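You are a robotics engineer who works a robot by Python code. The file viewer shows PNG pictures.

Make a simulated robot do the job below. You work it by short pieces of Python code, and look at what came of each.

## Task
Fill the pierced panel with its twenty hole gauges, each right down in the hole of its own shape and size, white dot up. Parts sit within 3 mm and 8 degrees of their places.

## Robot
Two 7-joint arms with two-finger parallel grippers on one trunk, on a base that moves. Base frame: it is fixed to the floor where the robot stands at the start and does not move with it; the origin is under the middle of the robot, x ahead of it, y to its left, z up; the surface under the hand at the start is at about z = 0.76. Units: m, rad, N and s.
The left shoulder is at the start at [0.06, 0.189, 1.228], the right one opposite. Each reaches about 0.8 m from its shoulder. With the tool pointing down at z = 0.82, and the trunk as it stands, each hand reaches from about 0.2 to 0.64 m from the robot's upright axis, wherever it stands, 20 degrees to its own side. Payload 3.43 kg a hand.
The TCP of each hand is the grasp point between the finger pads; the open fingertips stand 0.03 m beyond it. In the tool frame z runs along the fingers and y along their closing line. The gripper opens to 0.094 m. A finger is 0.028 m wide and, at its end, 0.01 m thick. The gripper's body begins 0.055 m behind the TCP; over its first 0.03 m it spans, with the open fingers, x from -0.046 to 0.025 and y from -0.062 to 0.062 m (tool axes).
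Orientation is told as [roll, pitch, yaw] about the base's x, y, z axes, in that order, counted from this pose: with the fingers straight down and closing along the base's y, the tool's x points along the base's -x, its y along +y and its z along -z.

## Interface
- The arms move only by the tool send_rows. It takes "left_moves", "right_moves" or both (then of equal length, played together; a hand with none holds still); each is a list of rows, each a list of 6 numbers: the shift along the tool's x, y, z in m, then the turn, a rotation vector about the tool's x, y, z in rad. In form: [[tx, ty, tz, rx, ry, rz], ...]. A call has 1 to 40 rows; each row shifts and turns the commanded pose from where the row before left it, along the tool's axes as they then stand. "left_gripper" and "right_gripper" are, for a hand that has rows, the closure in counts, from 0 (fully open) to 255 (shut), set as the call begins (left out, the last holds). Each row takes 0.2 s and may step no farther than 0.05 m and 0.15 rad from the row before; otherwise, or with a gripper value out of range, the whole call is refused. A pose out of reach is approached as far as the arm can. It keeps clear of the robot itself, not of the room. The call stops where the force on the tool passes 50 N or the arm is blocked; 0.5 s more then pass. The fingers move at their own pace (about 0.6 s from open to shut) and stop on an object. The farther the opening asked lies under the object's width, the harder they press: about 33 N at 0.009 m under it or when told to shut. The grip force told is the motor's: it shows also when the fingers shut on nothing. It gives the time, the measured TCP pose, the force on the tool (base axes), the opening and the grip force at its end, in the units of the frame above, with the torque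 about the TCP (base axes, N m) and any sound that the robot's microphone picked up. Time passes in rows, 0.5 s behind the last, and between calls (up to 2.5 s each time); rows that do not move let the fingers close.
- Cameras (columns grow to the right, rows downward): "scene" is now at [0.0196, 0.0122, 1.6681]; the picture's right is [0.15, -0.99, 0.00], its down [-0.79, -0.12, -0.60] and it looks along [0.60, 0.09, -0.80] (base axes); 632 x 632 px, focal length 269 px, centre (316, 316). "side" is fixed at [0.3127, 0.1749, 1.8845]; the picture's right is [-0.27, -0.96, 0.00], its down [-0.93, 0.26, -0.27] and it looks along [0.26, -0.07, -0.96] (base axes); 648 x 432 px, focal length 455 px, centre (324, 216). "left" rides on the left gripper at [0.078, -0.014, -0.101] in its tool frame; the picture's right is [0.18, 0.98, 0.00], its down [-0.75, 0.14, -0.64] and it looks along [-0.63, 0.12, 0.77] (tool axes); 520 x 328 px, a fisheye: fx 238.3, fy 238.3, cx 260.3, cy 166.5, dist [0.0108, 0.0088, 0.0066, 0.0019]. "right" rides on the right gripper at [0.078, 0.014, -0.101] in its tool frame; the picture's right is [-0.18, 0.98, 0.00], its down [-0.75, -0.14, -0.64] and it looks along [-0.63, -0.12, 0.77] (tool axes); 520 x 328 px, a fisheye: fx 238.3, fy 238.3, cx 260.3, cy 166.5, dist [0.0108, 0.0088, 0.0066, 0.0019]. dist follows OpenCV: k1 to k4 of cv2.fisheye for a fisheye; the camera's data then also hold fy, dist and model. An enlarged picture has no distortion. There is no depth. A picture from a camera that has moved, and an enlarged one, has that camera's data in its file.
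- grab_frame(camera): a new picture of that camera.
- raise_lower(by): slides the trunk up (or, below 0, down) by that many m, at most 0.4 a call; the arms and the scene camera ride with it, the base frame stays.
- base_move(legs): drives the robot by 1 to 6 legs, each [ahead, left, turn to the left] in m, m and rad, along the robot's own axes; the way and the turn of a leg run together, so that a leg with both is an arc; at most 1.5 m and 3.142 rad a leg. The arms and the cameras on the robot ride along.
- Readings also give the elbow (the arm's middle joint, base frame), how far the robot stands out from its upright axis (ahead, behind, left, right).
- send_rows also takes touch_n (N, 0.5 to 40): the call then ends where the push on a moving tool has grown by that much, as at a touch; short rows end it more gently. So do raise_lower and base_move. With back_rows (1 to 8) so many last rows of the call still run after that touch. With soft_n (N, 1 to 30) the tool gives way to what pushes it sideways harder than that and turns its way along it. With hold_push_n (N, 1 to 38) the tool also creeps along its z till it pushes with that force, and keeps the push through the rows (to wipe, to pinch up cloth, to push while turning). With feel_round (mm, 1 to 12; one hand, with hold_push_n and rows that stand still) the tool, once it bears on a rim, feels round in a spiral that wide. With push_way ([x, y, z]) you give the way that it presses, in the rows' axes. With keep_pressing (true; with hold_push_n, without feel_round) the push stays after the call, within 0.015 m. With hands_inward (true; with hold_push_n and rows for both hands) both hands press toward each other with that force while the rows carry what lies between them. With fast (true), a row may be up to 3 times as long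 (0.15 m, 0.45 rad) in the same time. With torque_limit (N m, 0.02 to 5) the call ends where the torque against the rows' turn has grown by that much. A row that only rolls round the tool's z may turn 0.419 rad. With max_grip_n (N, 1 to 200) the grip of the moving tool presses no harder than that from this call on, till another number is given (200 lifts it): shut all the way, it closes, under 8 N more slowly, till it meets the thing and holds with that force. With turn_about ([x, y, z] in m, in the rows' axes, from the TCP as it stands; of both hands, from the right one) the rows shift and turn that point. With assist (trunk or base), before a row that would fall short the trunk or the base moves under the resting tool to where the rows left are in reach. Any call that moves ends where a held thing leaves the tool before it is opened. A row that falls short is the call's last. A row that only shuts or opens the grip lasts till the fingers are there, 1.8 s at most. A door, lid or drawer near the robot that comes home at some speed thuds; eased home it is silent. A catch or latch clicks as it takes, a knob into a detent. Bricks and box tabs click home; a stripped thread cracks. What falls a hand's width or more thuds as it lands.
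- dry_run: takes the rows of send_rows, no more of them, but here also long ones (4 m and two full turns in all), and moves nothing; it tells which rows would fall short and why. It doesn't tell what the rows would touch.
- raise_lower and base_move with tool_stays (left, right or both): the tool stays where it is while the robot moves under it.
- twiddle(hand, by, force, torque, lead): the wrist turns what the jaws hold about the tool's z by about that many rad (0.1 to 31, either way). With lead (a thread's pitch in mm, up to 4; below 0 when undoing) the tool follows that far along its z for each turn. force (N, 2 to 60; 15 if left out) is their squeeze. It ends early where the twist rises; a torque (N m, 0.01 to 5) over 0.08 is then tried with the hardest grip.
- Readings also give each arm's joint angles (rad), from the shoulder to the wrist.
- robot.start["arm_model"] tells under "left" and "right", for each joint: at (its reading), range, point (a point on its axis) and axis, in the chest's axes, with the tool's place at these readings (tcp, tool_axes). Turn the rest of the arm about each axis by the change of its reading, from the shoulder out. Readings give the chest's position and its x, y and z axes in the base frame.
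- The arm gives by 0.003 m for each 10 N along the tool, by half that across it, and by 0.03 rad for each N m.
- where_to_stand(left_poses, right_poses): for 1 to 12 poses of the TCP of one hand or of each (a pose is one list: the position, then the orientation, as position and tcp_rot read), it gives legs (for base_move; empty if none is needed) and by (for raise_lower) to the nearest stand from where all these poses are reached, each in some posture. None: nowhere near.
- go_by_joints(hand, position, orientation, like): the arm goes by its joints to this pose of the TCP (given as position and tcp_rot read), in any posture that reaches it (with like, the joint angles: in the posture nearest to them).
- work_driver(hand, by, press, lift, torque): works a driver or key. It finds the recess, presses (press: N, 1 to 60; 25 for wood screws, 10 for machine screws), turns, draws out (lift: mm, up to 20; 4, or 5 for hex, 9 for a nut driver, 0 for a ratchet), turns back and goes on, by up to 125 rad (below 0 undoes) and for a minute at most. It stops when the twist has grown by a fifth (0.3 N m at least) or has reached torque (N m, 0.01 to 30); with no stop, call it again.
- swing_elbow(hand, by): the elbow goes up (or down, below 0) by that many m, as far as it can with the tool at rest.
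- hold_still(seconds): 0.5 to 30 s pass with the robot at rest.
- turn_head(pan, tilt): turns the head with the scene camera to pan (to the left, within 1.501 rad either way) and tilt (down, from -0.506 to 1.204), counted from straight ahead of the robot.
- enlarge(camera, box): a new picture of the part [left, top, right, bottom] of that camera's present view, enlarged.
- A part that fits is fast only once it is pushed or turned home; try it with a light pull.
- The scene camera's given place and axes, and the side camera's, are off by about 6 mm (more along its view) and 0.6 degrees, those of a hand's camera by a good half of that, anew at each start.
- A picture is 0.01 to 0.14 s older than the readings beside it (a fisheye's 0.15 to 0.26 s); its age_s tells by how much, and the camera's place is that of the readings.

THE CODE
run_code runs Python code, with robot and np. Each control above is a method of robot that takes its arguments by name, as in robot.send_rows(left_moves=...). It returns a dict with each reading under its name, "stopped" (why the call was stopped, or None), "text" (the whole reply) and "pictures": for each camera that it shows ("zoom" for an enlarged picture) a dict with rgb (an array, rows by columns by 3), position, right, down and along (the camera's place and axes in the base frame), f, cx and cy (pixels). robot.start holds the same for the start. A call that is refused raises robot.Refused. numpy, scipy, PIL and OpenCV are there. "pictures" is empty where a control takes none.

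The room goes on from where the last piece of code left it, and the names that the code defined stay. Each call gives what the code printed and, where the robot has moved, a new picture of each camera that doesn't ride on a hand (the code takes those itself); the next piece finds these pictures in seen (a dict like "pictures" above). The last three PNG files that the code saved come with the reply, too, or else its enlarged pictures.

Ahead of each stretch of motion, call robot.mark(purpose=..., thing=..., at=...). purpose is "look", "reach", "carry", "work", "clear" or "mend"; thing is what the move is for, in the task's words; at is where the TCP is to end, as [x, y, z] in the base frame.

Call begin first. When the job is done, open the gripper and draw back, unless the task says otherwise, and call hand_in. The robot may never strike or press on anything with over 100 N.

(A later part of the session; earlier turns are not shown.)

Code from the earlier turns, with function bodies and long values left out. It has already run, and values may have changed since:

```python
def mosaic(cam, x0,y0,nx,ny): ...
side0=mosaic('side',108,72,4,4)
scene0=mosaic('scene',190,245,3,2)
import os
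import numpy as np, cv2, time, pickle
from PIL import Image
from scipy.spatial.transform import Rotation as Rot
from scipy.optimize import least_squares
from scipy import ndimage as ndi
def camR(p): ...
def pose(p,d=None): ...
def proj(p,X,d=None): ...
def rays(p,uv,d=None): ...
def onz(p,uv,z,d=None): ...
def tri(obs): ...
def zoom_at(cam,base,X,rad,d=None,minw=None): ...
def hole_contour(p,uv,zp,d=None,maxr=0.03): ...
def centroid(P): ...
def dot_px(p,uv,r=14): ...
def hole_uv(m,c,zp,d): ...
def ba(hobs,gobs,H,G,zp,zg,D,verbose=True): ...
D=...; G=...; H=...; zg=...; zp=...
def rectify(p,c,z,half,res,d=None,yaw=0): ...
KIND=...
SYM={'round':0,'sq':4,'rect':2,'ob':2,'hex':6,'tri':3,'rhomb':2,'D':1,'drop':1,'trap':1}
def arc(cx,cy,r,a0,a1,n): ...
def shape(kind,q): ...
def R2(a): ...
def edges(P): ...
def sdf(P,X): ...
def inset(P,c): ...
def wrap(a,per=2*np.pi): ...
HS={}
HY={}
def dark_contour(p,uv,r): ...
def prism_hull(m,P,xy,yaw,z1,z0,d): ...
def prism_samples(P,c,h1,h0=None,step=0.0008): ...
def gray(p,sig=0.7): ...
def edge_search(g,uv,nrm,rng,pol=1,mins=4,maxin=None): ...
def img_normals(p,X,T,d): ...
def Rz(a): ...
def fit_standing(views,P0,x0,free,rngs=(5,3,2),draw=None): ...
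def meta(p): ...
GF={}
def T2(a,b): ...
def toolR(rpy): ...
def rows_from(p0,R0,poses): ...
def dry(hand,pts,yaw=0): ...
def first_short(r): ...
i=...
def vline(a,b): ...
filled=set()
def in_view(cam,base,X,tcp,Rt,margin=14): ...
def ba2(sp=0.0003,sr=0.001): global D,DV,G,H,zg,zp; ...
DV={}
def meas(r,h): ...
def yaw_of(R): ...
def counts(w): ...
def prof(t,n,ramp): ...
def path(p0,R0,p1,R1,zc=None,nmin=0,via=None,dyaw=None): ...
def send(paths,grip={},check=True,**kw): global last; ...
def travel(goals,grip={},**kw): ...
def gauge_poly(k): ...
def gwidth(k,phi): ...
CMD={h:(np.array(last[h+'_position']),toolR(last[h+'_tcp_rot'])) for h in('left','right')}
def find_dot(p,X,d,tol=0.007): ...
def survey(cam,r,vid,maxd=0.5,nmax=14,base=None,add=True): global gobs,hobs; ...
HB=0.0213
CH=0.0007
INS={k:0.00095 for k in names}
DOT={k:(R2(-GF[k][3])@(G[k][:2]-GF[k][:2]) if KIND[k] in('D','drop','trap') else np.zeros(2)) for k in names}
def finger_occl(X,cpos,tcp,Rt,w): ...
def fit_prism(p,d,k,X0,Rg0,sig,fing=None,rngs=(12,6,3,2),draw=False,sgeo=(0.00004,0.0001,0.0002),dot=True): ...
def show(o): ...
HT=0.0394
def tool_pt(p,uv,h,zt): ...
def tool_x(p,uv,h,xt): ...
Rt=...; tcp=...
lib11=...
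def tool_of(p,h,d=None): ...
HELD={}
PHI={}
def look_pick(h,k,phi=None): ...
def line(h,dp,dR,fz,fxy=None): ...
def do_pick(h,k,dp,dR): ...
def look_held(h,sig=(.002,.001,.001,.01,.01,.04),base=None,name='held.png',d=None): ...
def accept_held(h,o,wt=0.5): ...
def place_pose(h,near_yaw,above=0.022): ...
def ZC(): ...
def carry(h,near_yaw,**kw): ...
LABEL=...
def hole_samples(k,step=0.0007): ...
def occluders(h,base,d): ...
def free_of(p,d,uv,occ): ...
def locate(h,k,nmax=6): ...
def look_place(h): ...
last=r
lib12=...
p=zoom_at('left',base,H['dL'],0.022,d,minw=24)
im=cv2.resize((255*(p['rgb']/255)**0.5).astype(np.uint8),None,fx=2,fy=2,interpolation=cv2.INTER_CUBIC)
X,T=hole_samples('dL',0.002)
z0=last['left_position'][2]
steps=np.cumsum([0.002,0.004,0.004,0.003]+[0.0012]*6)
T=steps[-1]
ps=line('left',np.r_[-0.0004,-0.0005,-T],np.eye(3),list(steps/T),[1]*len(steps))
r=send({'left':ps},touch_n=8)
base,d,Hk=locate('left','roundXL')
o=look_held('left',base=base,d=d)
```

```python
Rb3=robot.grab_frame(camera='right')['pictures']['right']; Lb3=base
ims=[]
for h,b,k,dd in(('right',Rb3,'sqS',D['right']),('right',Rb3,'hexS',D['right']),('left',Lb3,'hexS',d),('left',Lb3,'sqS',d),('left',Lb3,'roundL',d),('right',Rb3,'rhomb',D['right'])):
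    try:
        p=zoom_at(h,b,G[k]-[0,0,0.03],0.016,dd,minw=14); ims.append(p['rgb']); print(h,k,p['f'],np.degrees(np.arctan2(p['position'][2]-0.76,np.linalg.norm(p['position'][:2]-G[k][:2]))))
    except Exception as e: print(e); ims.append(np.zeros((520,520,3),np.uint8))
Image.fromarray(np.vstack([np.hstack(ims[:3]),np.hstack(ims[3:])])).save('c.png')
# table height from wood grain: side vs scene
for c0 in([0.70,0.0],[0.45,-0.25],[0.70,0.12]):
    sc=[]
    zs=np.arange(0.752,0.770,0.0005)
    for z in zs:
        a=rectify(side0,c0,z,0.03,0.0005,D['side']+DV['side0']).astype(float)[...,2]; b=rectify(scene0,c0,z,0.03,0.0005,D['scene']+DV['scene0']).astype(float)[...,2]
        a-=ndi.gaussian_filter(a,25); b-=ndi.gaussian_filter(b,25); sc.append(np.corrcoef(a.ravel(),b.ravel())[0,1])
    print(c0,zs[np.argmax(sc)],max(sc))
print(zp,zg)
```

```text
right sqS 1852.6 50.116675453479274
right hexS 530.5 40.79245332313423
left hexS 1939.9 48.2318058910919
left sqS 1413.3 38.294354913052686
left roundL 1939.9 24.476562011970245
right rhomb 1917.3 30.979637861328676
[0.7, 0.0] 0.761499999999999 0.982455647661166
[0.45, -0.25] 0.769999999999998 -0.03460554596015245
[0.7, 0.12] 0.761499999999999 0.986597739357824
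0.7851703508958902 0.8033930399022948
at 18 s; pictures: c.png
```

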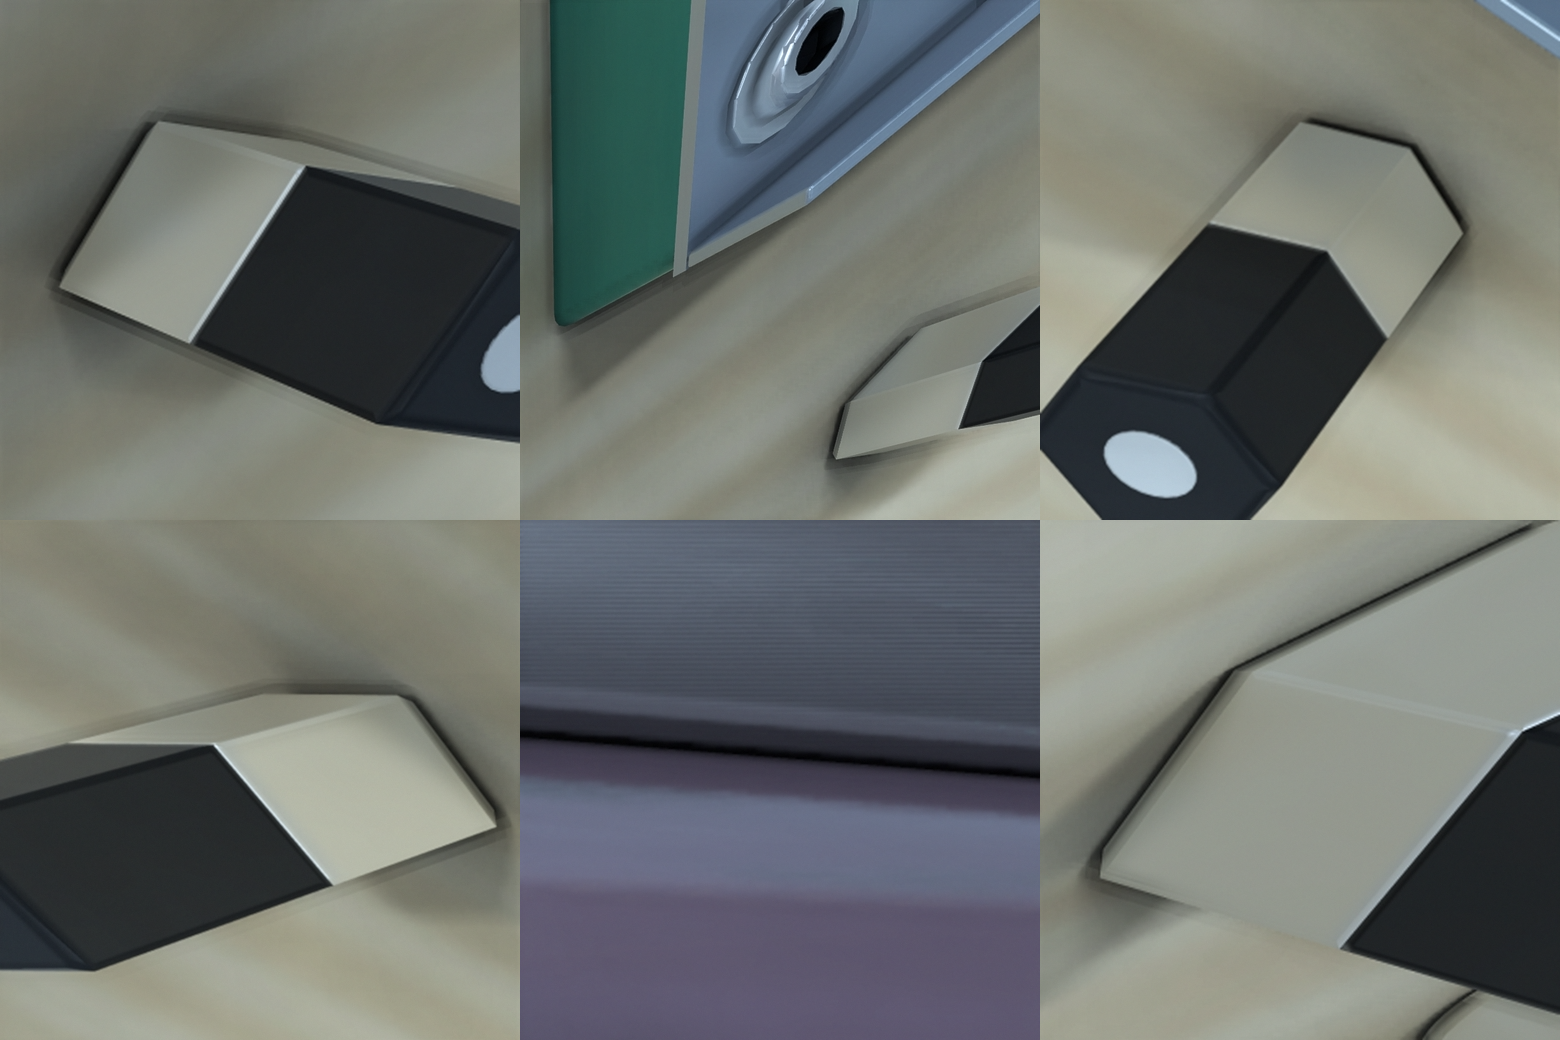

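```python
import matplotlib; matplotlib.use('Agg'); import matplotlib.pyplot as plt
tcp,Rt=tool_of(base,'left',d); cpos=pose(base,d)[1]
fig,ax=plt.subplots(figsize=(12,9)); i=0
for k in('dL','rhomb','dS','sqS','sqM','hexS','slot','ovalS','rectL'):
    if not in_view('left',base,H[k],tcp,Rt,8): continue
    p=zoom_at('left',base,H[k],0.022,d,minw=22); P=HS[k]@R2(HY[k]).T+H[k][:2]; Q=np.roll(P,-1,0); occ=occluders('left',base,d)
    for a,b in zip(P,Q):
        if np.linalg.norm(b-a)<0.008: continue
        t=(b-a)/np.linalg.norm(b-a); n=np.array([t[1],-t[0]]); m=(a+b)/2; tn=(m-cpos[:2])@n/(cpos[2]-zp)
        if tn<0.15: continue
        ds=np.arange(-0.002,0.026,0.0001); prof_=[]
        for z in ds:
            X=np.c_[a+(b-a)*np.linspace(0.1,0.9,30)[:,None],np.full(30,zp-z)]; uv=proj(p,X,d)
            ok=free_of(p,d,uv,occ)
            if z>0.003: ok&=sdf(P,onz(p,uv,zp,d)[:,:2])<-0.0008
            prof_.append(ndi.map_coordinates(p['rgb'][...,1].astype(float),(uv[ok]-0.5).T[::-1],order=1).mean() if ok.sum()>3 else np.nan)
        prof_=np.array(prof_)
        if np.isnan(prof_[200]): continue
        ax.plot(ds*1000,np.clip(prof_,0,110)+i*40,label=f'{k} tan {tn:.2f}'); i+=1
        j=np.nanargmin(prof_[120:])+120; print(k,round(tn,2),round(ds[j]*1000,1))
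ax.legend(); ax.grid(); ax.set_xticks(range(0,26)); fig.savefig('c.png',dpi=90)
```

```text
Traceback (most recent call last):
  File "code40", line 1, in <module>
    import matplotlib; matplotlib.use('Agg'); import matplotlib.pyplot as plt
    ^^^^^^^^^^^^^^^^^
ModuleNotFoundError: No module named 'matplotlib'
at 18 s; pictures: none, as the robot has not moved
```

```python
tcp,Rt=tool_of(base,'left',d); cpos=pose(base,d)[1]; strips=[]
for k in('dL','rhomb','dS','sqS','sqM','hexS','slot','ovalS','rectL'):
    if not in_view('left',base,H[k],tcp,Rt,8): continue
    p=zoom_at('left',base,H[k],0.022,d,minw=22); P=HS[k]@R2(HY[k]).T+H[k][:2]; Q=np.roll(P,-1,0)
    for a,b in zip(P,Q):
        if np.linalg.norm(b-a)<0.008: continue
        t=(b-a)/np.linalg.norm(b-a); n=np.array([t[1],-t[0]]); m=(a+b)/2; tn=(m-cpos[:2])@n/(cpos[2]-zp)
        if tn<0.12: continue
        S,Z=np.meshgrid(np.linspace(0,1,130),np.arange(-0.002,0.026,0.00005))
        uv=proj(p,np.concatenate([a+(b-a)*S[...,None],(zp-Z)[...,None]],-1),d)-0.5
        im=cv2.remap(p['rgb'],uv[...,0].astype(np.float32),uv[...,1].astype(np.float32),cv2.INTER_LINEAR); im=(255*np.clip(im/140,0,1)**0.7).astype(np.uint8)
        for z in range(0,26): im[40+20*z,:(12 if z%5==0 else 5)]=(255,0,0)
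        cv2.putText(im,f'{k} {tn:.2f}',(14,16),0,0.5,(255,0,0),1); strips.append((tn,im))
strips.sort(key=lambda s:s[0]); Image.fromarray(np.hstack([s[1] for s in strips])).save('c.png')
```

```text
at 18 s; pictures: c.png
```

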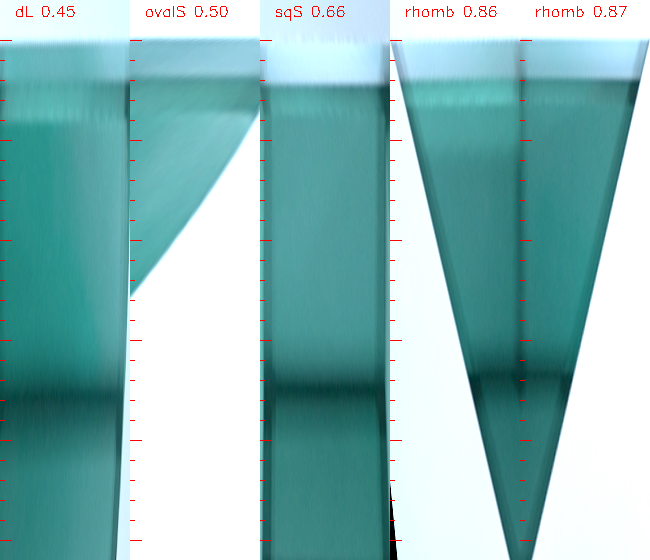

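```python
lib13='''
SEAT=0.0252   # effective top over the panel when seated
PLACED={}
def still(ps,n): return ps+[ps[-1]]*n
def travel(goals,grip={},rest=1,**kw):
    ps={h:path(*CMD[h],np.array(g[0]),toolR([0,0,g[1]]),**(g[2] if len(g)>2 else {})) for h,g in goals.items()}
    n=max(map(len,ps.values()))
    ps={h:(p if len(p)==n else path(*CMD[h],np.array(goals[h][0]),toolR([0,0,goals[h][1]]),nmin=n,**(goals[h][2] if len(goals[h])>2 else {}))) for h,p in ps.items()}
    return send({h:still(p,rest) for h,p in ps.items()},grip,**kw)
def carry(h,near_yaw,**kw):
    p,ty=place_pose(h,near_yaw,above=0.016); k=HELD[h]['k']
    robot.mark(purpose='carry',thing=LABEL[k],at=[float(x) for x in p])
    return travel({h:(p,ty,dict(zc=ZC(),**kw))},rest=2)
def resync(h):
    CMD[h]=(np.array(last[h+'_position']),CMD[h][1])
def release(h,wnext=0.0):
    hd=HELD[h]; k=hd['k']; w=float(np.clip(wnext,hd['w']+0.010,hd['w']+0.020))
    robot.mark(purpose='clear',thing=LABEL[k],at=[float(x) for x in CMD[h][0]])
    r=send({h:[CMD[h]]},grip={h:counts(w)},check=False)
    if r[h+'_grip_width']<hd['w']+0.006: raise RuntimeError('not open')
    n=SYM[KIND[k]]; gy=yaw_of(CMD[h][1])-hd['phi']
    PLACED[k]=gy+wrap(HY[k]-gy,2*np.pi/n) if n else 0.0
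    filled.add(k); del HELD[h]; resync(h)
def hover_pose(k,phi,near_yaw=0.0):
    ty=near_yaw if phi is None else near_yaw+wrap(GF[k][3]+phi-near_yaw)
    wd,c=gwidth(k,ty-GF[k][3])
    return np.r_[GF[k][:2]+c*np.array([-np.sin(ty),np.cos(ty)]),zg+0.047],ty,wd
def to_gauge(h,k,phi,near_yaw=0.0,margin=0.016,other=None,**kw):
    p,ty,wd=hover_pose(k,phi,near_yaw); PHI[k]=phi
    robot.mark(purpose='reach',thing=LABEL[k],at=[float(x) for x in p])
    g={h:counts(wd+margin)} if wd+margin>last[h+'_grip_width']+0.003 else {}
    goals={h:(p,ty,dict(zc=max(zg+0.062,CMD[h][0][2]),**kw))}
    if other: goals.update(other)
    return travel(goals,grip=g,rest=1)
def where(ks):
    """check standing gauges with the fixed camera"""
    for k in ks:
        p=zoom_at('side',side0,G[k],0,D['side']); u=find_dot(p,G[k],D['side'],tol=0.004)
        print(k,'hidden or moved' if u is None else ((onz(p,u,zg,D['side'])-G[k])[:2]*1000).round(1),end='; ')
    print()
'''
open('lib13.py','w').write(lib13); exec(lib13)
where(['tri'])
release('left',0.040)
to_gauge('left','tri',np.radians(30))
dp,dR=look_pick('left','tri',PHI['tri'])
```

```text
tri [ 0.1 -0.4]; 
left n1 t19.2 at [0.5534 0.0161 0.8256] yaw 34.6 err [-2.3 -0.9  0.5] [ 1. -5.  4.] F [0.1, 0.6, 0.0] w 0.0397 g 0.0
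left n12 t21.8 at [0.7802 0.0481 0.8512] yaw 29.6 err [0.7 0.9 0.8] [3. 1. 5.] F [-0.1, -0.7, -0.4] w 0.0397 g 0.0
  d [-1.5  -0.58  0.42] rot [-0.02 -0.18  0.04] geo [ 0.01 -0.05 -0.14] sd [0.13 0.11 0.33] [0.09 0.09 0.08] True {0: (43, 43), 1: (86, 86), 2: (39, 40), 3: (84, 86), 4: (0, 22)}
  move [ -1.3  -0.1 -33.8] turn [-0.3  -0.16 -0.29] width 23.8
at 22 s; pictures: scene, side, pick.png
```

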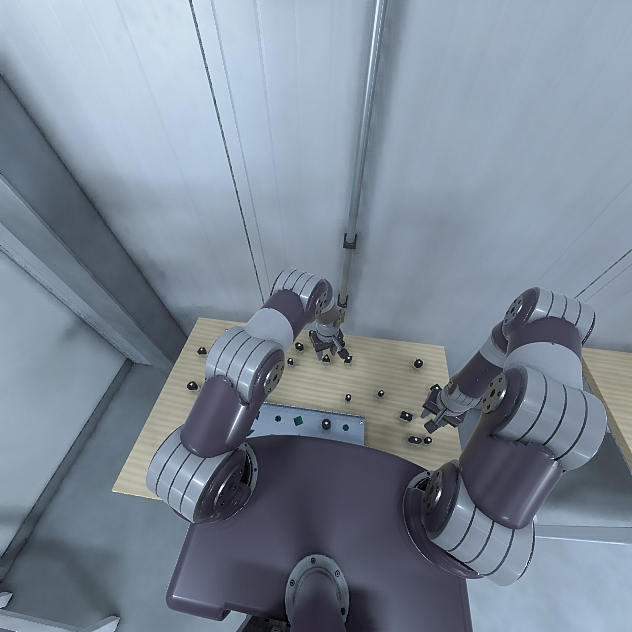

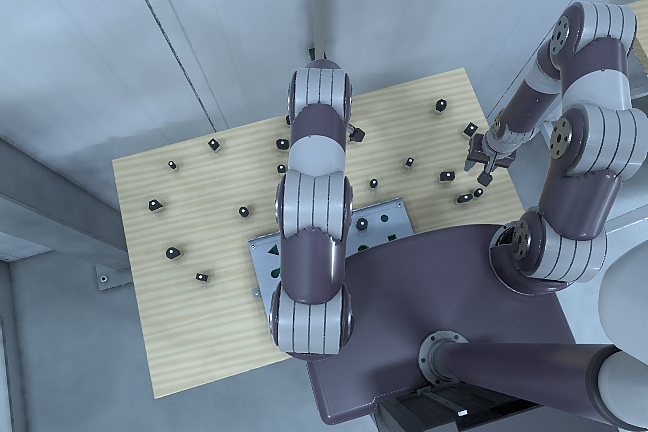

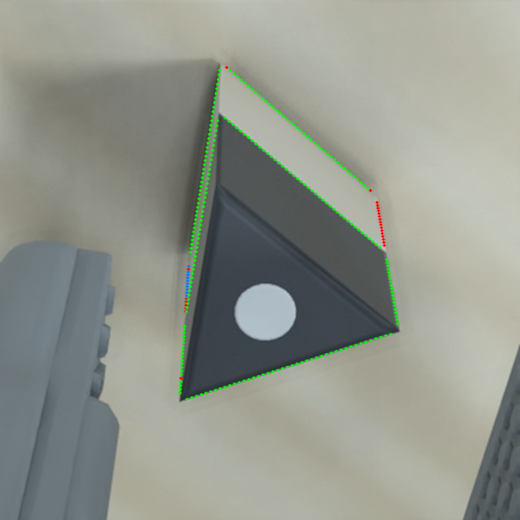

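```python
def pick(h,k,dp,dR):
    robot.mark(purpose='reach',thing=LABEL[k],at=[float(x) for x in CMD[h][0]+dp])
    do_pick(h,k,dp,dR); o=look_held(h,name='held0.png')
    if not(o['dot'] and o['inl'][1][0]>0.6*o['inl'][1][1]): raise RuntimeError('held gauge not as expected')
    accept_held(h,o,0.6); resync(h)
X=H['roundXL']+[0,0,SEAT+CH]; p=zoom_at('side',side0,X,0,D['side']); u=find_dot(p,X,D['side'],tol=0.004); print('seated dot offset',(onz(p,u,X[2],D['side']+DV['side0'])-X)*1000)
pick('left','tri',dp,dR)
carry('left',0.0)
dp,dR=look_place('left')
```

```text
seated dot offset [1.45467921e-01 1.00107226e-01 1.11022302e-13]
left n4 t23.0 at [0.7785 0.0481 0.8189] yaw 29.0 err [0.3 1.  2.3] [ 3. -4.  0.] F [0.0, 0.2, 0.0] w 0.0397 g 0.1
left n1 t23.6 at [0.7782 0.0481 0.8189] yaw 29.0 err [-0.   1.   2.3] [ 4. -3.  0.] F [-0.6, -0.4, -0.1] w 0.0228 g 33.7
  d [ 0.74 -0.18  0.47] rot [0.09 0.27 0.16] geo [-0.   -0.02  0.05] sd [0.27 0.26 0.52] [0.27 0.22 0.13] False {0: (31, 31), 1: (45, 45), 2: (0, 0), 3: (60, 60), 4: (0, 14)}
  in tool [-0.56 -4.48 15.23] axis [-0.05 -0.11] phi 29.84
Traceback (most recent call last):
  File "code43", line 7, in <module>
    pick('left','tri',dp,dR)
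    ~~~~^^^^^^^^^^^^^^^^^^^^
  File "code43", line 4, in pick
    if not(o['dot'] and o['inl'][1][0]>0.6*o['inl'][1][1]): raise RuntimeError('held gauge not as expected')
                                                            ^^^^^^^^^^^^^^^^^^^^^^^^^^^^^^^^^^^^^^^^^^^^^^^^
RuntimeError: held gauge not as expected
at 24 s; pictures: scene, side, held0.png
```

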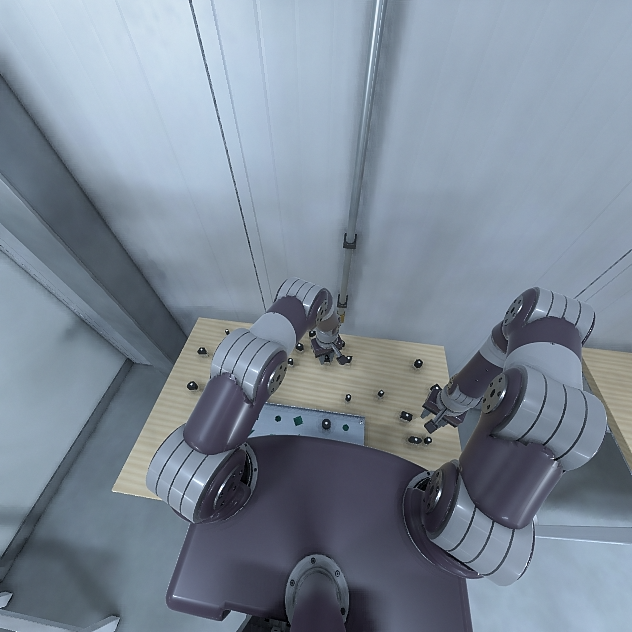

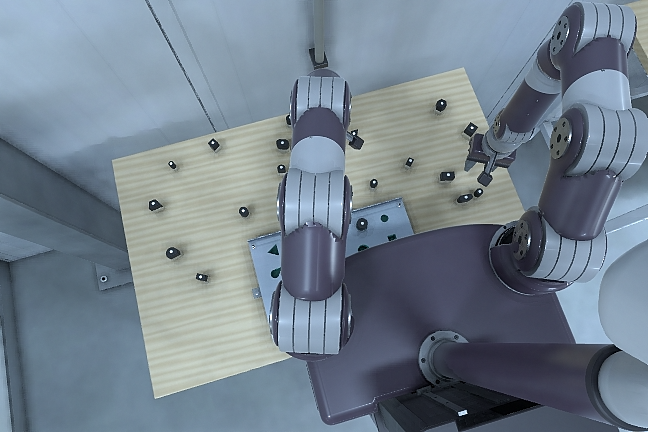

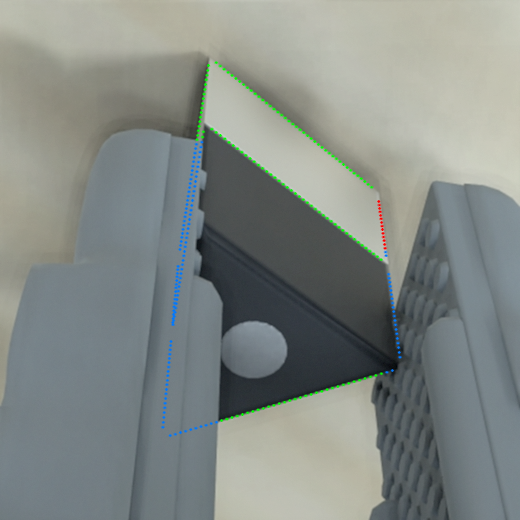

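```python
lib14='''
RD=0.0037
def fit_prism(p,d,k,X0,Rg0,sig,fing=None,rngs=(12,6,3,2),sgeo=(0.00004,0.0001,0.0002,0.0001),dot=True,floor=None):
    y=np.zeros(10); sg=np.r_[sig,sgeo]; cpos=pose(p,d)[1]; g=gray(p,0.8)
    def st(y): return X0+y[:3],Rot.from_rotvec([y[3],y[4],0]).as_matrix()@Rz(y[5])@Rg0
    Xd=X0+Rg0@np.r_[DOT[k],CH]; du=find_dot(p,Xd,d)
    if du is not None and sig[0]>0.0005: y[:2]=(onz(p,du,Xd[2],d)-Xd)[:2]
    P0=inset(HS[k],INS[k]); N0,h0=edges(P0); a=np.linspace(0,2*np.pi,28,endpoint=False); U=np.c_[np.cos(a),np.sin(a),0*a]
    for rng in rngs:
        X,R=st(y); pts,tan,kd=prism_samples(P0,(cpos-X)@R,HB,HT,step=0.0006)
        keep=~((kd==4)&(KIND[k] in('tri','rhomb','trap','drop'))); pts,tan,kd=pts[keep],tan[keep],kd[keep]
        nin=np.c_[N0[(pts[:,:2]@N0.T-h0).argmax(1)],np.zeros(len(pts))]
        pts=np.r_[pts,np.r_[DOT[k],CH]+RD*U]; tan=np.r_[tan,np.c_[-U[:,1],U[:,0],0*a]]; kd=np.r_[kd,np.full(28,5)]; nin=np.r_[nin,0*U]
        def W(y,pts=pts,kd=kd,nin=nin):
            X,R=st(y); q=pts-y[6]*nin; q[kd==1,2]-=y[7]; q[kd==3,2]-=y[8]; q[kd==5]+=y[9]*U; return q@R.T+X
        Wp=W(y); uv,nr=img_normals(p,Wp,tan@R.T,d)
        ctr=np.where((kd==5)[:,None],uv[kd==5].mean(0),proj(p,X+R@[0,0,-HB/2],d)); flip=((uv-ctr)*nr).sum(1)<0; nr[flip]*=-1
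        e,ok,b=edge_search(g,uv,nr,rng,pol=np.where(kd==5,-1,np.where(kd>=3,0,1)),mins=2.5)
        if fing is not None: ok&=~finger_occl(Wp,cpos,*fing)
        if floor is not None: ok&=Wp[:,2]>floor+0.001
        wt=np.where((kd==3)|(kd==4),0.5,1.0)[ok]
        def f(y):
            r=((proj(p,W(y)[ok],d)-e[ok])*nr[ok]).sum(1)/(0.3*max(1,rng/3))
            return np.r_[wt*np.sign(r)*np.sqrt(np.log1p(r*r))*0.35,y/sg]
        s=least_squares(f,y,x_scale=np.minimum(sg,[1e-3]*3+[.02]*3+[1e-3]*4)); y=s.x
    res=((proj(p,W(y),d)-e)*nr).sum(1); sd=np.sqrt(np.diag(np.linalg.inv(s.jac.T@s.jac)))
    inl={int(j):(int((ok&(kd==j)&(abs(res)<0.9)).sum()),int((ok&(kd==j)).sum())) for j in range(6)}
    X,R=st(y); out=dict(X=X,R=R,y=y,sd=sd,dot=inl[5][0]>=9,inl=inl)
    im=p['rgb'].copy(); im=(255*(im/255.)**0.7).astype(np.uint8)
    for q,o,r_ in zip(proj(p,W(y),d),ok,res):
        cv2.circle(im,tuple(int(v*8-4) for v in q),6,(0,255,0) if o and abs(r_)<0.9 else ((255,0,0) if o else (0,120,255)),-1,cv2.LINE_AA,3)
    out['im']=im; return out
def show(o): print('  d',(o['y'][:3]*1000).round(2),'rot',np.degrees(o['y'][3:6]).round(2),'geo',(o['y'][6:]*1000).round(2),'sdz,yaw',(o['sd'][2]*1000).round(2),np.degrees(o['sd'][5]).round(2),' '.join(f'{a}/{b}' for a,b in o['inl'].values()))
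'''
open('lib14.py','w').write(lib14); exec(lib14)
o=look_held('left',name='held0.png')
if o['dot']:
    accept_held('left',o,0.6); resync('left')
    carry('left',0.0)
    dp,dR=look_place('left')
```

```text
d [ 0.87 -0.12  0.32] rot [0.02 0.43 0.15] geo [-0.01  0.02  0.   -0.15] sdz,yaw 0.46 0.12 31/31 45/45 0/0 60/60 0/0 23/23
  in tool [-0.7  -4.49 15.39] axis [-0.21 -0.12] phi 29.85
left n16 t27.6 at [0.5498 0.2422 0.854 ] yaw 0.5 err [-0.4 -2.7 -2.1] [-3. -3.  0.] F [0.5, 0.2, -0.5] w 0.0228 g 32.8
  view shift [ 0.7   0.86 -0.16] rot [-3.1 -0.1  2.5] sdz 0.12 edge 0.076 {'tri': 59, 'drop': 107, 'hexS': 90, 'slot': 120, 'sqL': 144, 'rhomb': 124} target off [-0.06  0.02] inl 51 59
  d [ 0.05  0.06 -0.02] rot [-0.09  0.15 -0.14] geo [ 0.    0.01  0.02 -0.15] sdz,yaw 0.32 0.13 31/31 45/45 0/0 60/60 0/0 23/23
  in tool [-0.84 -4.41 15.53] axis [-0.36 -0.04] phi 30.0
  to mouth [ -1.09   1.58 -13.82] turn [ 0.01 -0.47  0.04]
at 28 s; pictures: scene, side, held0.png, held.png
```

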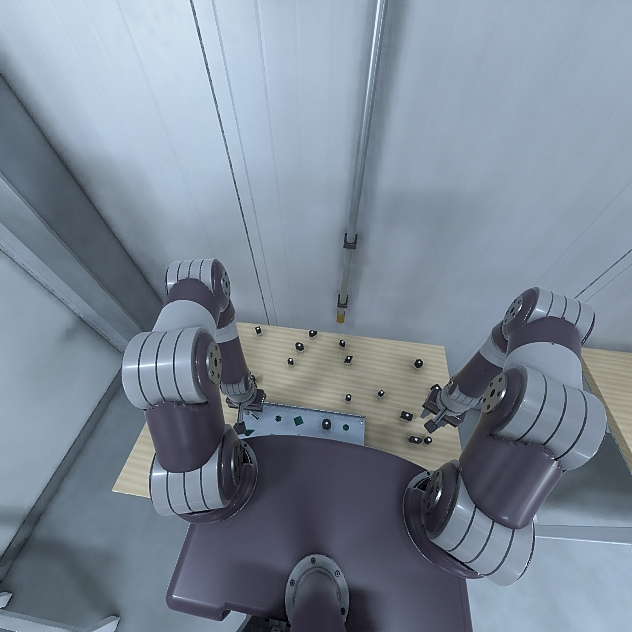

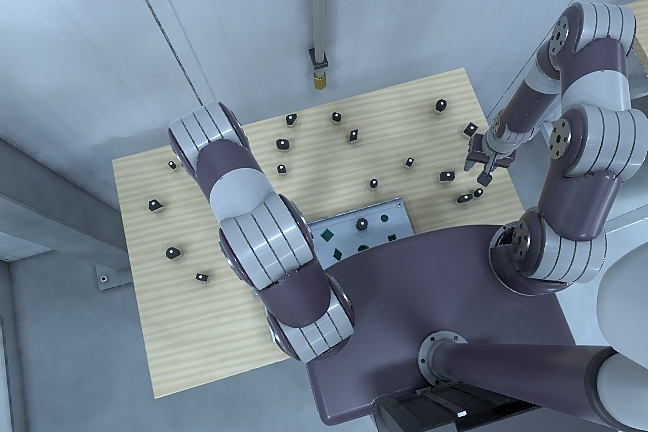

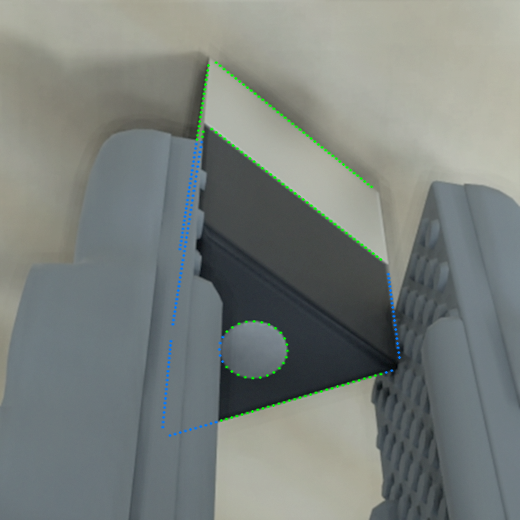

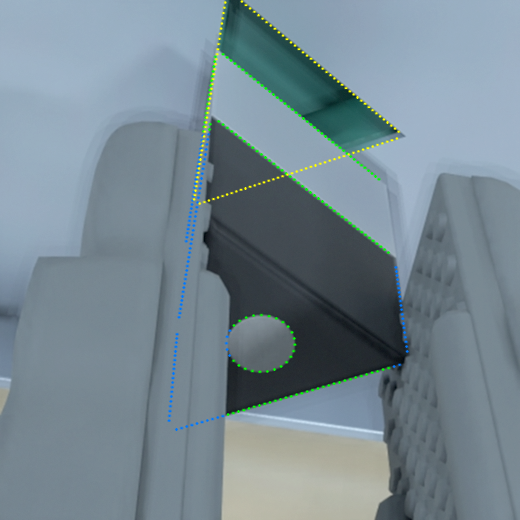

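```python
RD=0.00355
lib15='''
DEPTH=0.0142   # of the gauge's shoulder under the panel top when seated
def look_place(h):
    hd=HELD[h]; k=hd['k']; base,d,Hk=locate(h,k)
    o=look_held(h,sig=(.001,.001,.0004,.008,.008,.03),base=base,d=d)
    if not(o['dot'] and o['inl'][1][0]>0.7*o['inl'][1][1] and abs(o['Xt'][2]-hd['X'][2])<0.0012): raise RuntimeError('held gauge not as expected')
    accept_held(h,o,0.7)
    tcp,Rt=tool_of(base,h,d); Rg=Rt@hd['R']; Xg=tcp+Rt@hd['X']; gy=np.arctan2(Rg[1,0],Rg[0,0]); n=SYM[KIND[k]]
    dyaw=wrap(HY[k]-gy,2*np.pi/n) if n else 0
    tilt=np.degrees(np.arccos(Rg[2,2]))
    dR=Rz(gy+dyaw)@Rg.T if tilt>0.9 else Rz(dyaw)
    dp=Hk-(tcp+dR@(Xg+Rg@[0,0,-HT+0.002]-tcp))+[0,0,0.002]
    im=o['im']; uv=proj(o['pic'],hole_samples(k)[0],d)
    for q in uv: cv2.circle(im,tuple(int(v*8-4) for v in q),5,(255,255,0),-1,cv2.LINE_AA,3)
    Image.fromarray(im).save('held.png')
    print('  to mouth',(dp*1000).round(2),'tilt',tilt.round(2),'turn',np.degrees(Rot.from_matrix(dR).as_rotvec()).round(2))
    return dp,dR
def seat_check(h):
    k=HELD[h]['k']; base,d,Hk=locate(h,k); hd=HELD[h]; tcp,Rt=tool_of(base,h,d); X0=tcp+Rt@hd['X']
    p=zoom_at(h,base,X0-[0,0,0.012],0.026,d,minw=36)
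    o=fit_prism(p,d,k,X0,Rt@hd['R'],[.001,.001,.0005,.008,.008,.03 if SYM[KIND[k]] else 1e-4],fing=(tcp,Rt,hd['w']),rngs=(10,5,3,2),floor=zp); show(o)
    Image.fromarray(o['im']).save('seat.png'); e=o['X']-Hk-[0,0,SEAT]
    print('  seat error mm',(e*1000).round(2),'yaw',np.degrees(wrap(np.arctan2(o['R'][1,0],o['R'][0,0])-HY[k],2*np.pi/max(SYM[KIND[k]],1))).round(2) if SYM[KIND[k]] else '-')
    return e
def insert(h,dp,dR,touch=10):
    k=HELD[h]['k']; z0=last[h+'_position'][2]; gap=-dp[2]; tot=gap+DEPTH
    n1=max(1,int(np.ceil((gap-0.002)/0.0048))); s=list(np.linspace(0,gap-0.002,n1+1)[1:]) if gap>0.003 else []
    a=s[-1] if s else 0; s+=list(np.linspace(a,tot-0.0015,5)[1:]); s+=list(tot-0.0015+0.0013*np.arange(1,6))
    fxy=[min(1,(i+1)/max(1,n1-1)) for i in range(len(s))]
    ps=line(h,np.r_[dp[:2],-s[-1]],dR,list(np.array(s)/s[-1]),fxy)
    robot.mark(purpose='carry',thing=LABEL[k],at=[float(x) for x in CMD[h][0]+np.r_[dp[:2],-tot]])
    z_cmd0=CMD[h][0][2]; r=send({h:ps},touch_n=touch); went=z0-r[h+'_position'][2]
    if r['stopped']: CMD[h]=(np.r_[CMD[h][0][:2],z_cmd0-went],CMD[h][1])
    print('  short of seat by',round((tot-went)*1000,1),'mm')
    return tot-went
'''
open('lib15.py','w').write(lib15); exec(lib15)
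dp,dR=look_place('left')
insert('left',dp,dR); e=seat_check('left')
```

```text
view shift [ 0.7   0.86 -0.15] rot [-3.1 -0.1  2.5] sdz 0.12 edge 0.076 {'tri': 59, 'drop': 108, 'hexS': 90, 'slot': 120, 'sqL': 144, 'rhomb': 124} target off [-0.06  0.02] inl 51 59
  d [ 0.01 -0.02 -0.05] rot [-0.06  0.01 -0.02] geo [ 0.01  0.01  0.02 -0.02] sdz,yaw 0.31 0.12 31/31 45/45 0/0 60/60 0/0 23/23
  in tool [-0.84 -4.43 15.58] axis [-0.37  0.02] phi 30.02
  to mouth [ -0.65   1.65 -13.78] tilt 0.48 turn [0.   0.   0.06]
left n12 t30.6 at [0.5499 0.2447 0.8265] yaw 0.3 err [ 0.3 -1.8  3.4] [ 0. -6. -3.] F [0.5, 0.8, -0.3] w 0.0228 g 32.7
STOPPED: stopped in row 12 (left hand): the force on the tool changed by as much as was asked; the commanded pose now lies on the row's line, as far along as the tool got
  short of seat by 0.5 mm
  target unseen; view shift [ 0.88 -0.29 -0.87] sdz 0.12 {'drop': 103, 'hexS': 90, 'slot': 120, 'sqL': 144, 'rhomb': 124}
  d [ 0.06  0.01 -0.1 ] rot [-0.02  0.03  0.  ] geo [ 0.02  0.01  0.   -0.03] sdz,yaw 0.36 0.16 31/31 45/45 0/0 0/0 0/0 23/23
  seat error mm [ 0.69 -0.47  0.19] yaw -0.11
at 31 s; pictures: scene, side, held.png, seat.png
```

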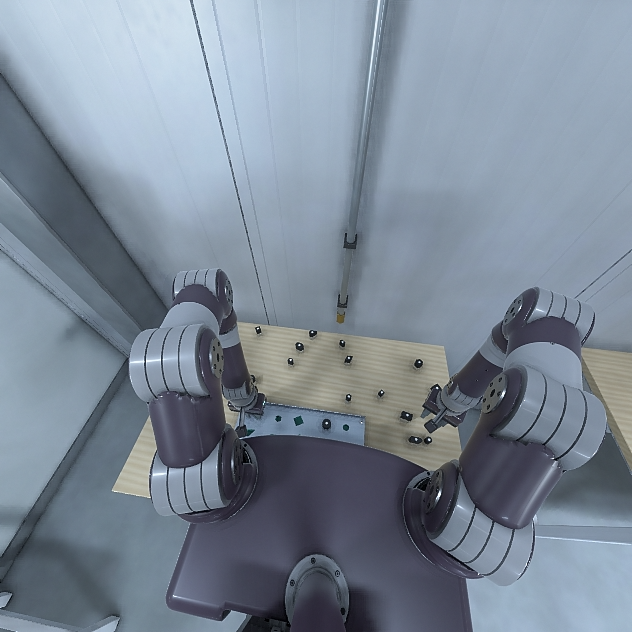

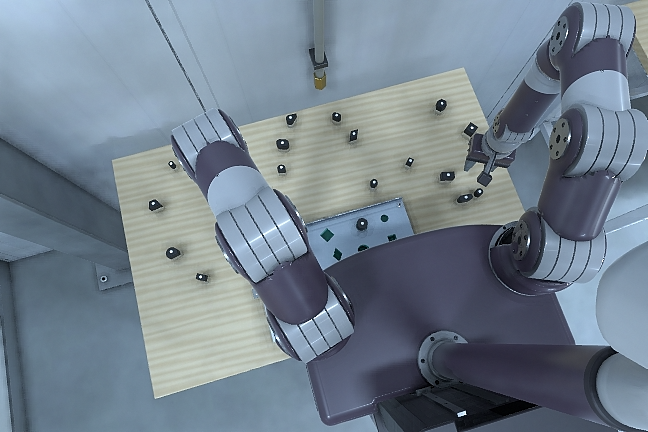

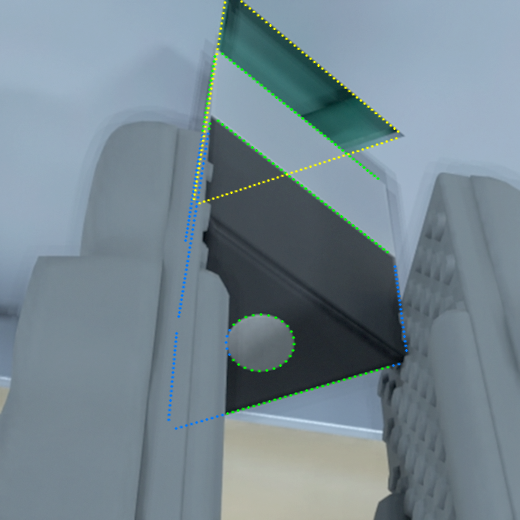

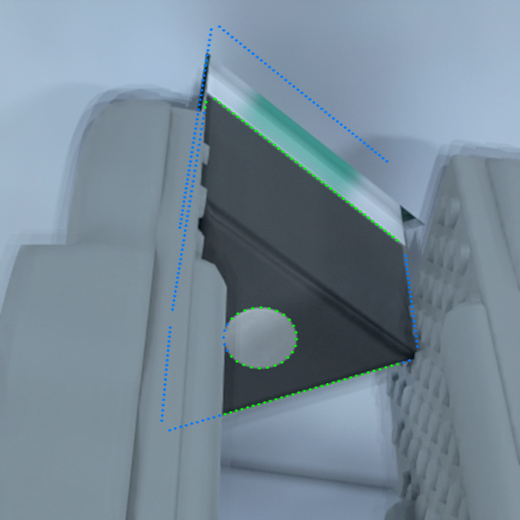

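```python
src=lib12[lib12.index('def locate('):lib12.index('HOFF=0.00005')]
src=src.replace("    S={j:hole_samples(j)","""    dots={}
    for j in sorted(filled,key=lambda j:np.linalg.norm(H[j]-H[k])):
        X=SDOT[j][0] if j in SDOT else seat_dot(j)
        if len(dots)>=(3 if len(cand)>=5 else 6) or np.linalg.norm(H[j]-H[k])>0.18 or not in_view(h,base,X,tcp,Rt,12): continue
        p=zoom_at(h,base,X,0.02,D[h],minw=28); u=find_dot(p,X,D[h],tol=0.005)
        if u is not None: dots[j]=(meta(p),u,X,SDOT[j][1] if j in SDOT else 0.0003)
    S={j:hole_samples(j)""")
src=src.replace("            return np.r_[np.concatenate(r),","            for m,u,X,sd_ in dots.values():\n                q=(onz(m,u,X[2],D[h]+z[:6])-X)[:2]/sd_; r.append(np.sign(q)*np.sqrt(4*np.log1p(q*q/4)))\n            return np.r_[np.concatenate(r),")
src=src.replace("    if k not in obs:\n","""    if dots: print('  dots',{j:((onz(m,u,X[2],d)-X)[:2]*1000).round(2).tolist() for j,(m,u,X,sd_) in dots.items()})
    if sdz<0.00017:
        for j,(m,u,X,sd_) in dots.items():
            if j not in SDOT: SDOT[j]=(onz(m,u,X[2],d),0.00015)
    if k not in obs:
""").replace("if len(js)<2:","if len(js)+len(dots)<2:")
lib16=src+'''
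SDOT={}
def seat_dot(j): return np.r_[H[j][:2]+R2(HY[j])@DOT[j],zp+SEAT+CH]
def sheet(fs=('pick.png','held.png','seat.png')):
    ims=[np.array(Image.open(f).resize((400,400),Image.LANCZOS)) for f in fs if os.path.exists(f)]
    for f in ('pick.png','held0.png','held.png','seat.png'):
        if os.path.exists(f): os.remove(f)
    if ims: Image.fromarray(np.hstack(ims)).save('sheet.png')
def fetch(h,k,phi,near_yaw=0.0,go=True,**kw):
    if go: to_gauge(h,k,phi,near_yaw,**kw)
    dp,dR=look_pick(h,k,phi); pick(h,k,dp,dR)
def put(h,near_yaw,**kw):
    carry(h,near_yaw,**kw); dp,dR=look_place(h); sh=insert(h,dp,dR); e=seat_check(h)
    if abs(e[2])>0.001: raise RuntimeError('not seated')
def wfor(k,phi): return gwidth(k,phi or 0)[0]+0.016
'''
open('lib16.py','w').write(lib16); exec(lib16); HOFF=0.00006
rad=np.radians
try:
    release('left',wfor('drop',rad(10)))
    fetch('left','drop',rad(10))
    put('left',rad(-50))
finally: sheet()
```

```text
left n1 t31.2 at [0.55   0.2455 0.8261] yaw 0.3 err [ 0.4 -1.  -2.5] [ 0. -6. -3.] F [-0.7, -0.5, 0.0] w 0.0348 g 0.0
left n15 t34.6 at [0.881  0.1117 0.8522] yaw -56.8 err [-0.3  0.   1.8] [-1. -1.  1.] F [-0.3, 0.1, 0.7] w 0.0348 g 0.0
  d [-0.82  2.94  0.39] rot [ 0.02 -0.02 -0.82] geo [-0.    0.01  0.01  0.  ] sdz,yaw 0.49 0.14 56/66 35/35 39/40 35/35 0/0 12/28
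  move [ -0.7   3.7 -33.5] turn [-0.14  0.03 -0.9 ] width 18.9
left n4 t35.8 at [0.8805 0.1152 0.8189] yaw -57.9 err [-0.2 -0.2  2. ] [-5. -6. -3.] F [0.6, 0.2, 0.8] w 0.0348 g 0.0
left n1 t36.3 at [0.8805 0.1156 0.8187] yaw -57.9 err [-0.2  0.2  1.8] [-4. -6. -3.] F [-0.2, -0.1, -0.2] w 0.0175 g 32.9
  d [-0.12 -1.01  0.23] rot [ 0.08 -0.03  1.37] geo [-0.01 -0.02  0.05 -0.06] sdz,yaw 0.48 0.31 25/27 23/23 0/0 34/34 0/0 28/28
  in tool [-0.79 -1.24 15.47] axis [-0.06 -0.1 ] phi 8.63
left n18 t40.2 at [0.4956 0.2506 0.8545] yaw -50.9 err [-1.5 -0.4 -1.6] [-0. -1. -2.] F [0.0, 0.9, -0.3] w 0.0175 g 32.5
  view shift [-0.57 -1.41  0.59] rot [-1.2  1.9 -1.3] sdz 0.19 edge 0.048 {'drop': 43, 'trap': 121, 'slot': 63, 'ovalS': 88, 'hexL': 126} target off [-0.03  0.1 ] inl 43 43
  d [-0.08  0.05 -0.01] rot [ 0.03  0.01 -0.07] geo [-0.01 -0.05  0.08 -0.04] sdz,yaw 0.32 0.3 25/26 23/23 0/0 34/34 0/0 28/28
  in tool [-0.77 -1.26 15.57] axis [-0.09 -0.11] phi 8.7
  to mouth [ -0.36   1.9  -13.8 ] tilt 0.27 turn [0.   0.   0.17]
left n12 t42.9 at [0.4965 0.2532 0.8278] yaw -50.4 err [-0.2  0.3  4.7] [ 4. -5.  3.] F [-0.5, 0.5, -0.8] w 0.0175 g 32.8
STOPPED: stopped in row 11 (left hand): the force on the tool changed by as much as was asked; the commanded pose now lies on the row's line, as far along as the tool got
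  short of seat by 1.3 mm
  target unseen; view shift [ 0.75 -2.92  0.45] sdz 0.24 {'trap': 125, 'ovalS': 88, 'hexL': 126}
  d [ 0.05 -0.1  -0.24] rot [ 0.13 -0.23  0.32] geo [ 0.02 -0.01  0.   -0.04] sdz,yaw 0.36 0.35 25/26 21/22 0/0 0/0 0/0 27/27
  seat error mm [ 0.47 -1.17  0.66] yaw 0.72
at 43 s; pictures: scene, side, sheet.png
```

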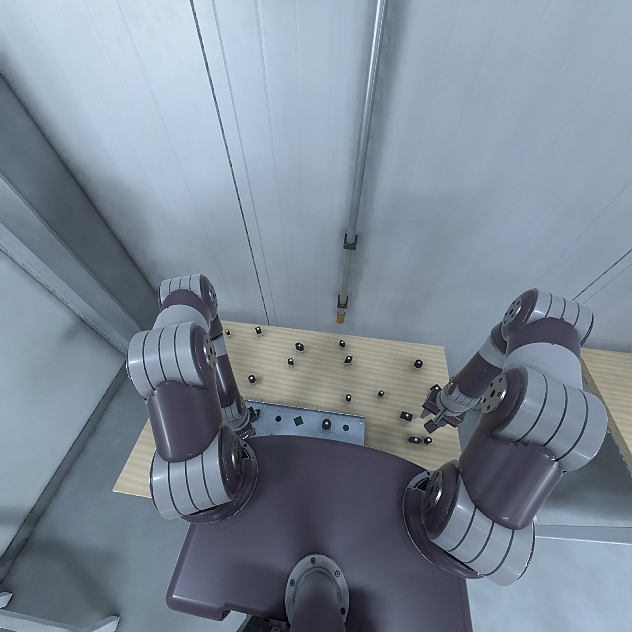

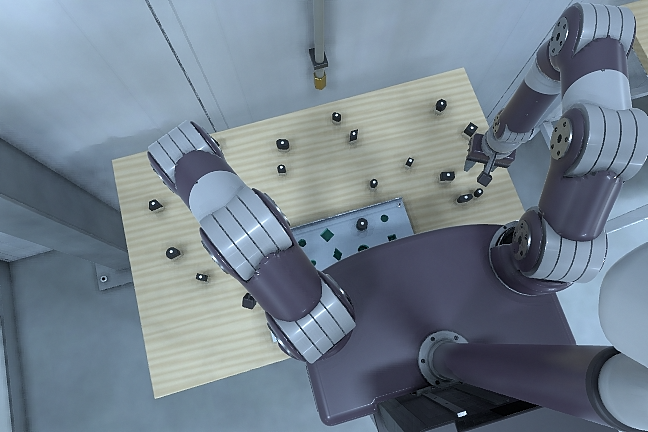

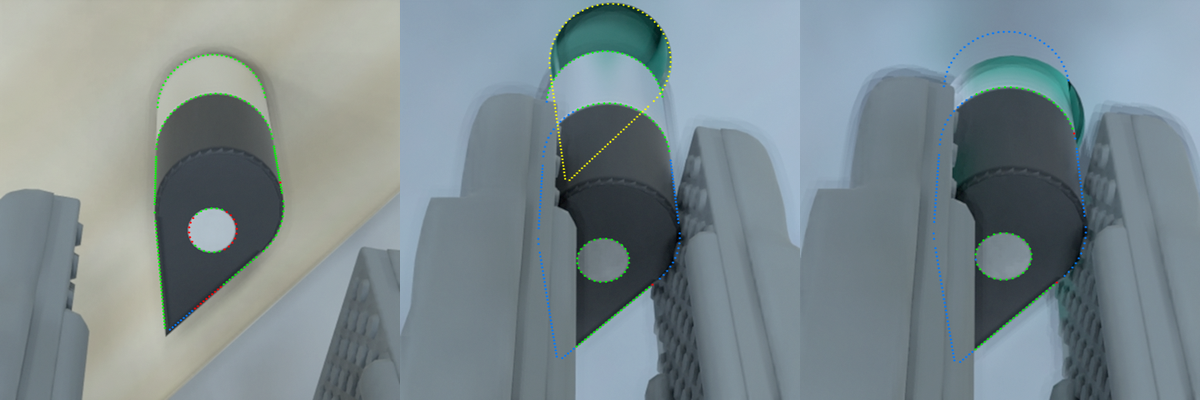

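```python
lib14=lib14.replace("RD=0.0037","RD=0.00355").replace("dot=True,floor=None):","sdot=0.00002,floor=None):").replace("y=np.zeros(10); sg=np.r_[sig,sgeo]","y=np.zeros(12); sg=np.r_[sig,sgeo,sdot,sdot]").replace("q[kd==5]+=y[9]*U;","q[kd==5]+=y[9]*U+[y[10],y[11],0];").replace("[1e-3]*4))","[1e-3]*6))")
open('lib14.py','w').write(lib14); exec(lib14)
src=lib11[lib11.index('def look_pick('):lib11.index('def line(')]
src=src.replace("rngs=(16,8,4,2,2)); show(o)","rngs=(16,8,4,2,2),sdot=0.0003 if SYM[KIND[k]]==1 else 0.00002); show(o)").replace("    gy=np.arctan2(","    if SYM[KIND[k]]==1: DOT[k]=DOT[k]+o['y'][10:12]\n    gy=np.arctan2(")
lib17=src+'''
def after_check(h,k):
    base,d,Hk=locate(h,k); tcp,Rt=tool_of(base,h,d); X0=Hk+[0,0,SEAT]
    p=zoom_at(h,base,X0-[0,0,0.012],0.026,d,minw=36)
    o=fit_prism(p,d,k,X0,Rz(PLACED[k]),[.001,.001,.0008,.01,.01,.03 if SYM[KIND[k]] else 1e-4],fing=(tcp,Rt,last[h+'_grip_width']),rngs=(10,5,3,2),floor=zp,sdot=0.0003 if SYM[KIND[k]]==1 else 0.00002); show(o)
    Image.fromarray(o['im']).save('seat.png'); print('  released: seat error mm',((o['X']-X0)*1000).round(2)); return o
'''
open('lib17.py','w').write(lib17); exec(lib17)
release('left',wfor('sqM',0))
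o=after_check('left','drop')
p,ty,wd=hover_pose('sqM',0.0); pl=np.r_[H['sqM'][:2],ZC()]
rows=rows_from(*CMD['left'],[(CMD['left'][0]+[0,0,.05],CMD['left'][1]),(p,toolR([0,0,ty])),(p-[0,0,.033],toolR([0,0,ty])),(p+[0,0,.035],toolR([0,0,ty])),(pl,toolR([0,0,0])),(pl-[0,0,.06],toolR([0,0,0]))])
print(robot.dry_run(left_moves=rows)['text'])
```

```text
left n1 t43.5 at [0.4959 0.2523 0.8273] yaw -50.4 err [-0.8 -0.6 -2.1] [ 4. -5.  3.] F [0.3, 0.6, 0.3] w 0.0355 g 0.0
  dots {'drop': [0.44, -0.88]}
  target unseen; view shift [ 0.46 -1.45 -0.41] sdz 0.24 {'trap': 125, 'ovalS': 88, 'hexL': 126}
  d [ 0.61 -0.87 -0.25] rot [-0.31 -0.09 -1.03] geo [ 0.03  0.02 -0.   -0.05  0.08 -0.15] sdz,yaw 0.4 0.15 57/67 32/32 33/35 0/0 0/0 28/28
  released: seat error mm [ 0.61 -0.87 -0.25]
every row is in reach
at 44 s; pictures: scene, side, seat.png
```

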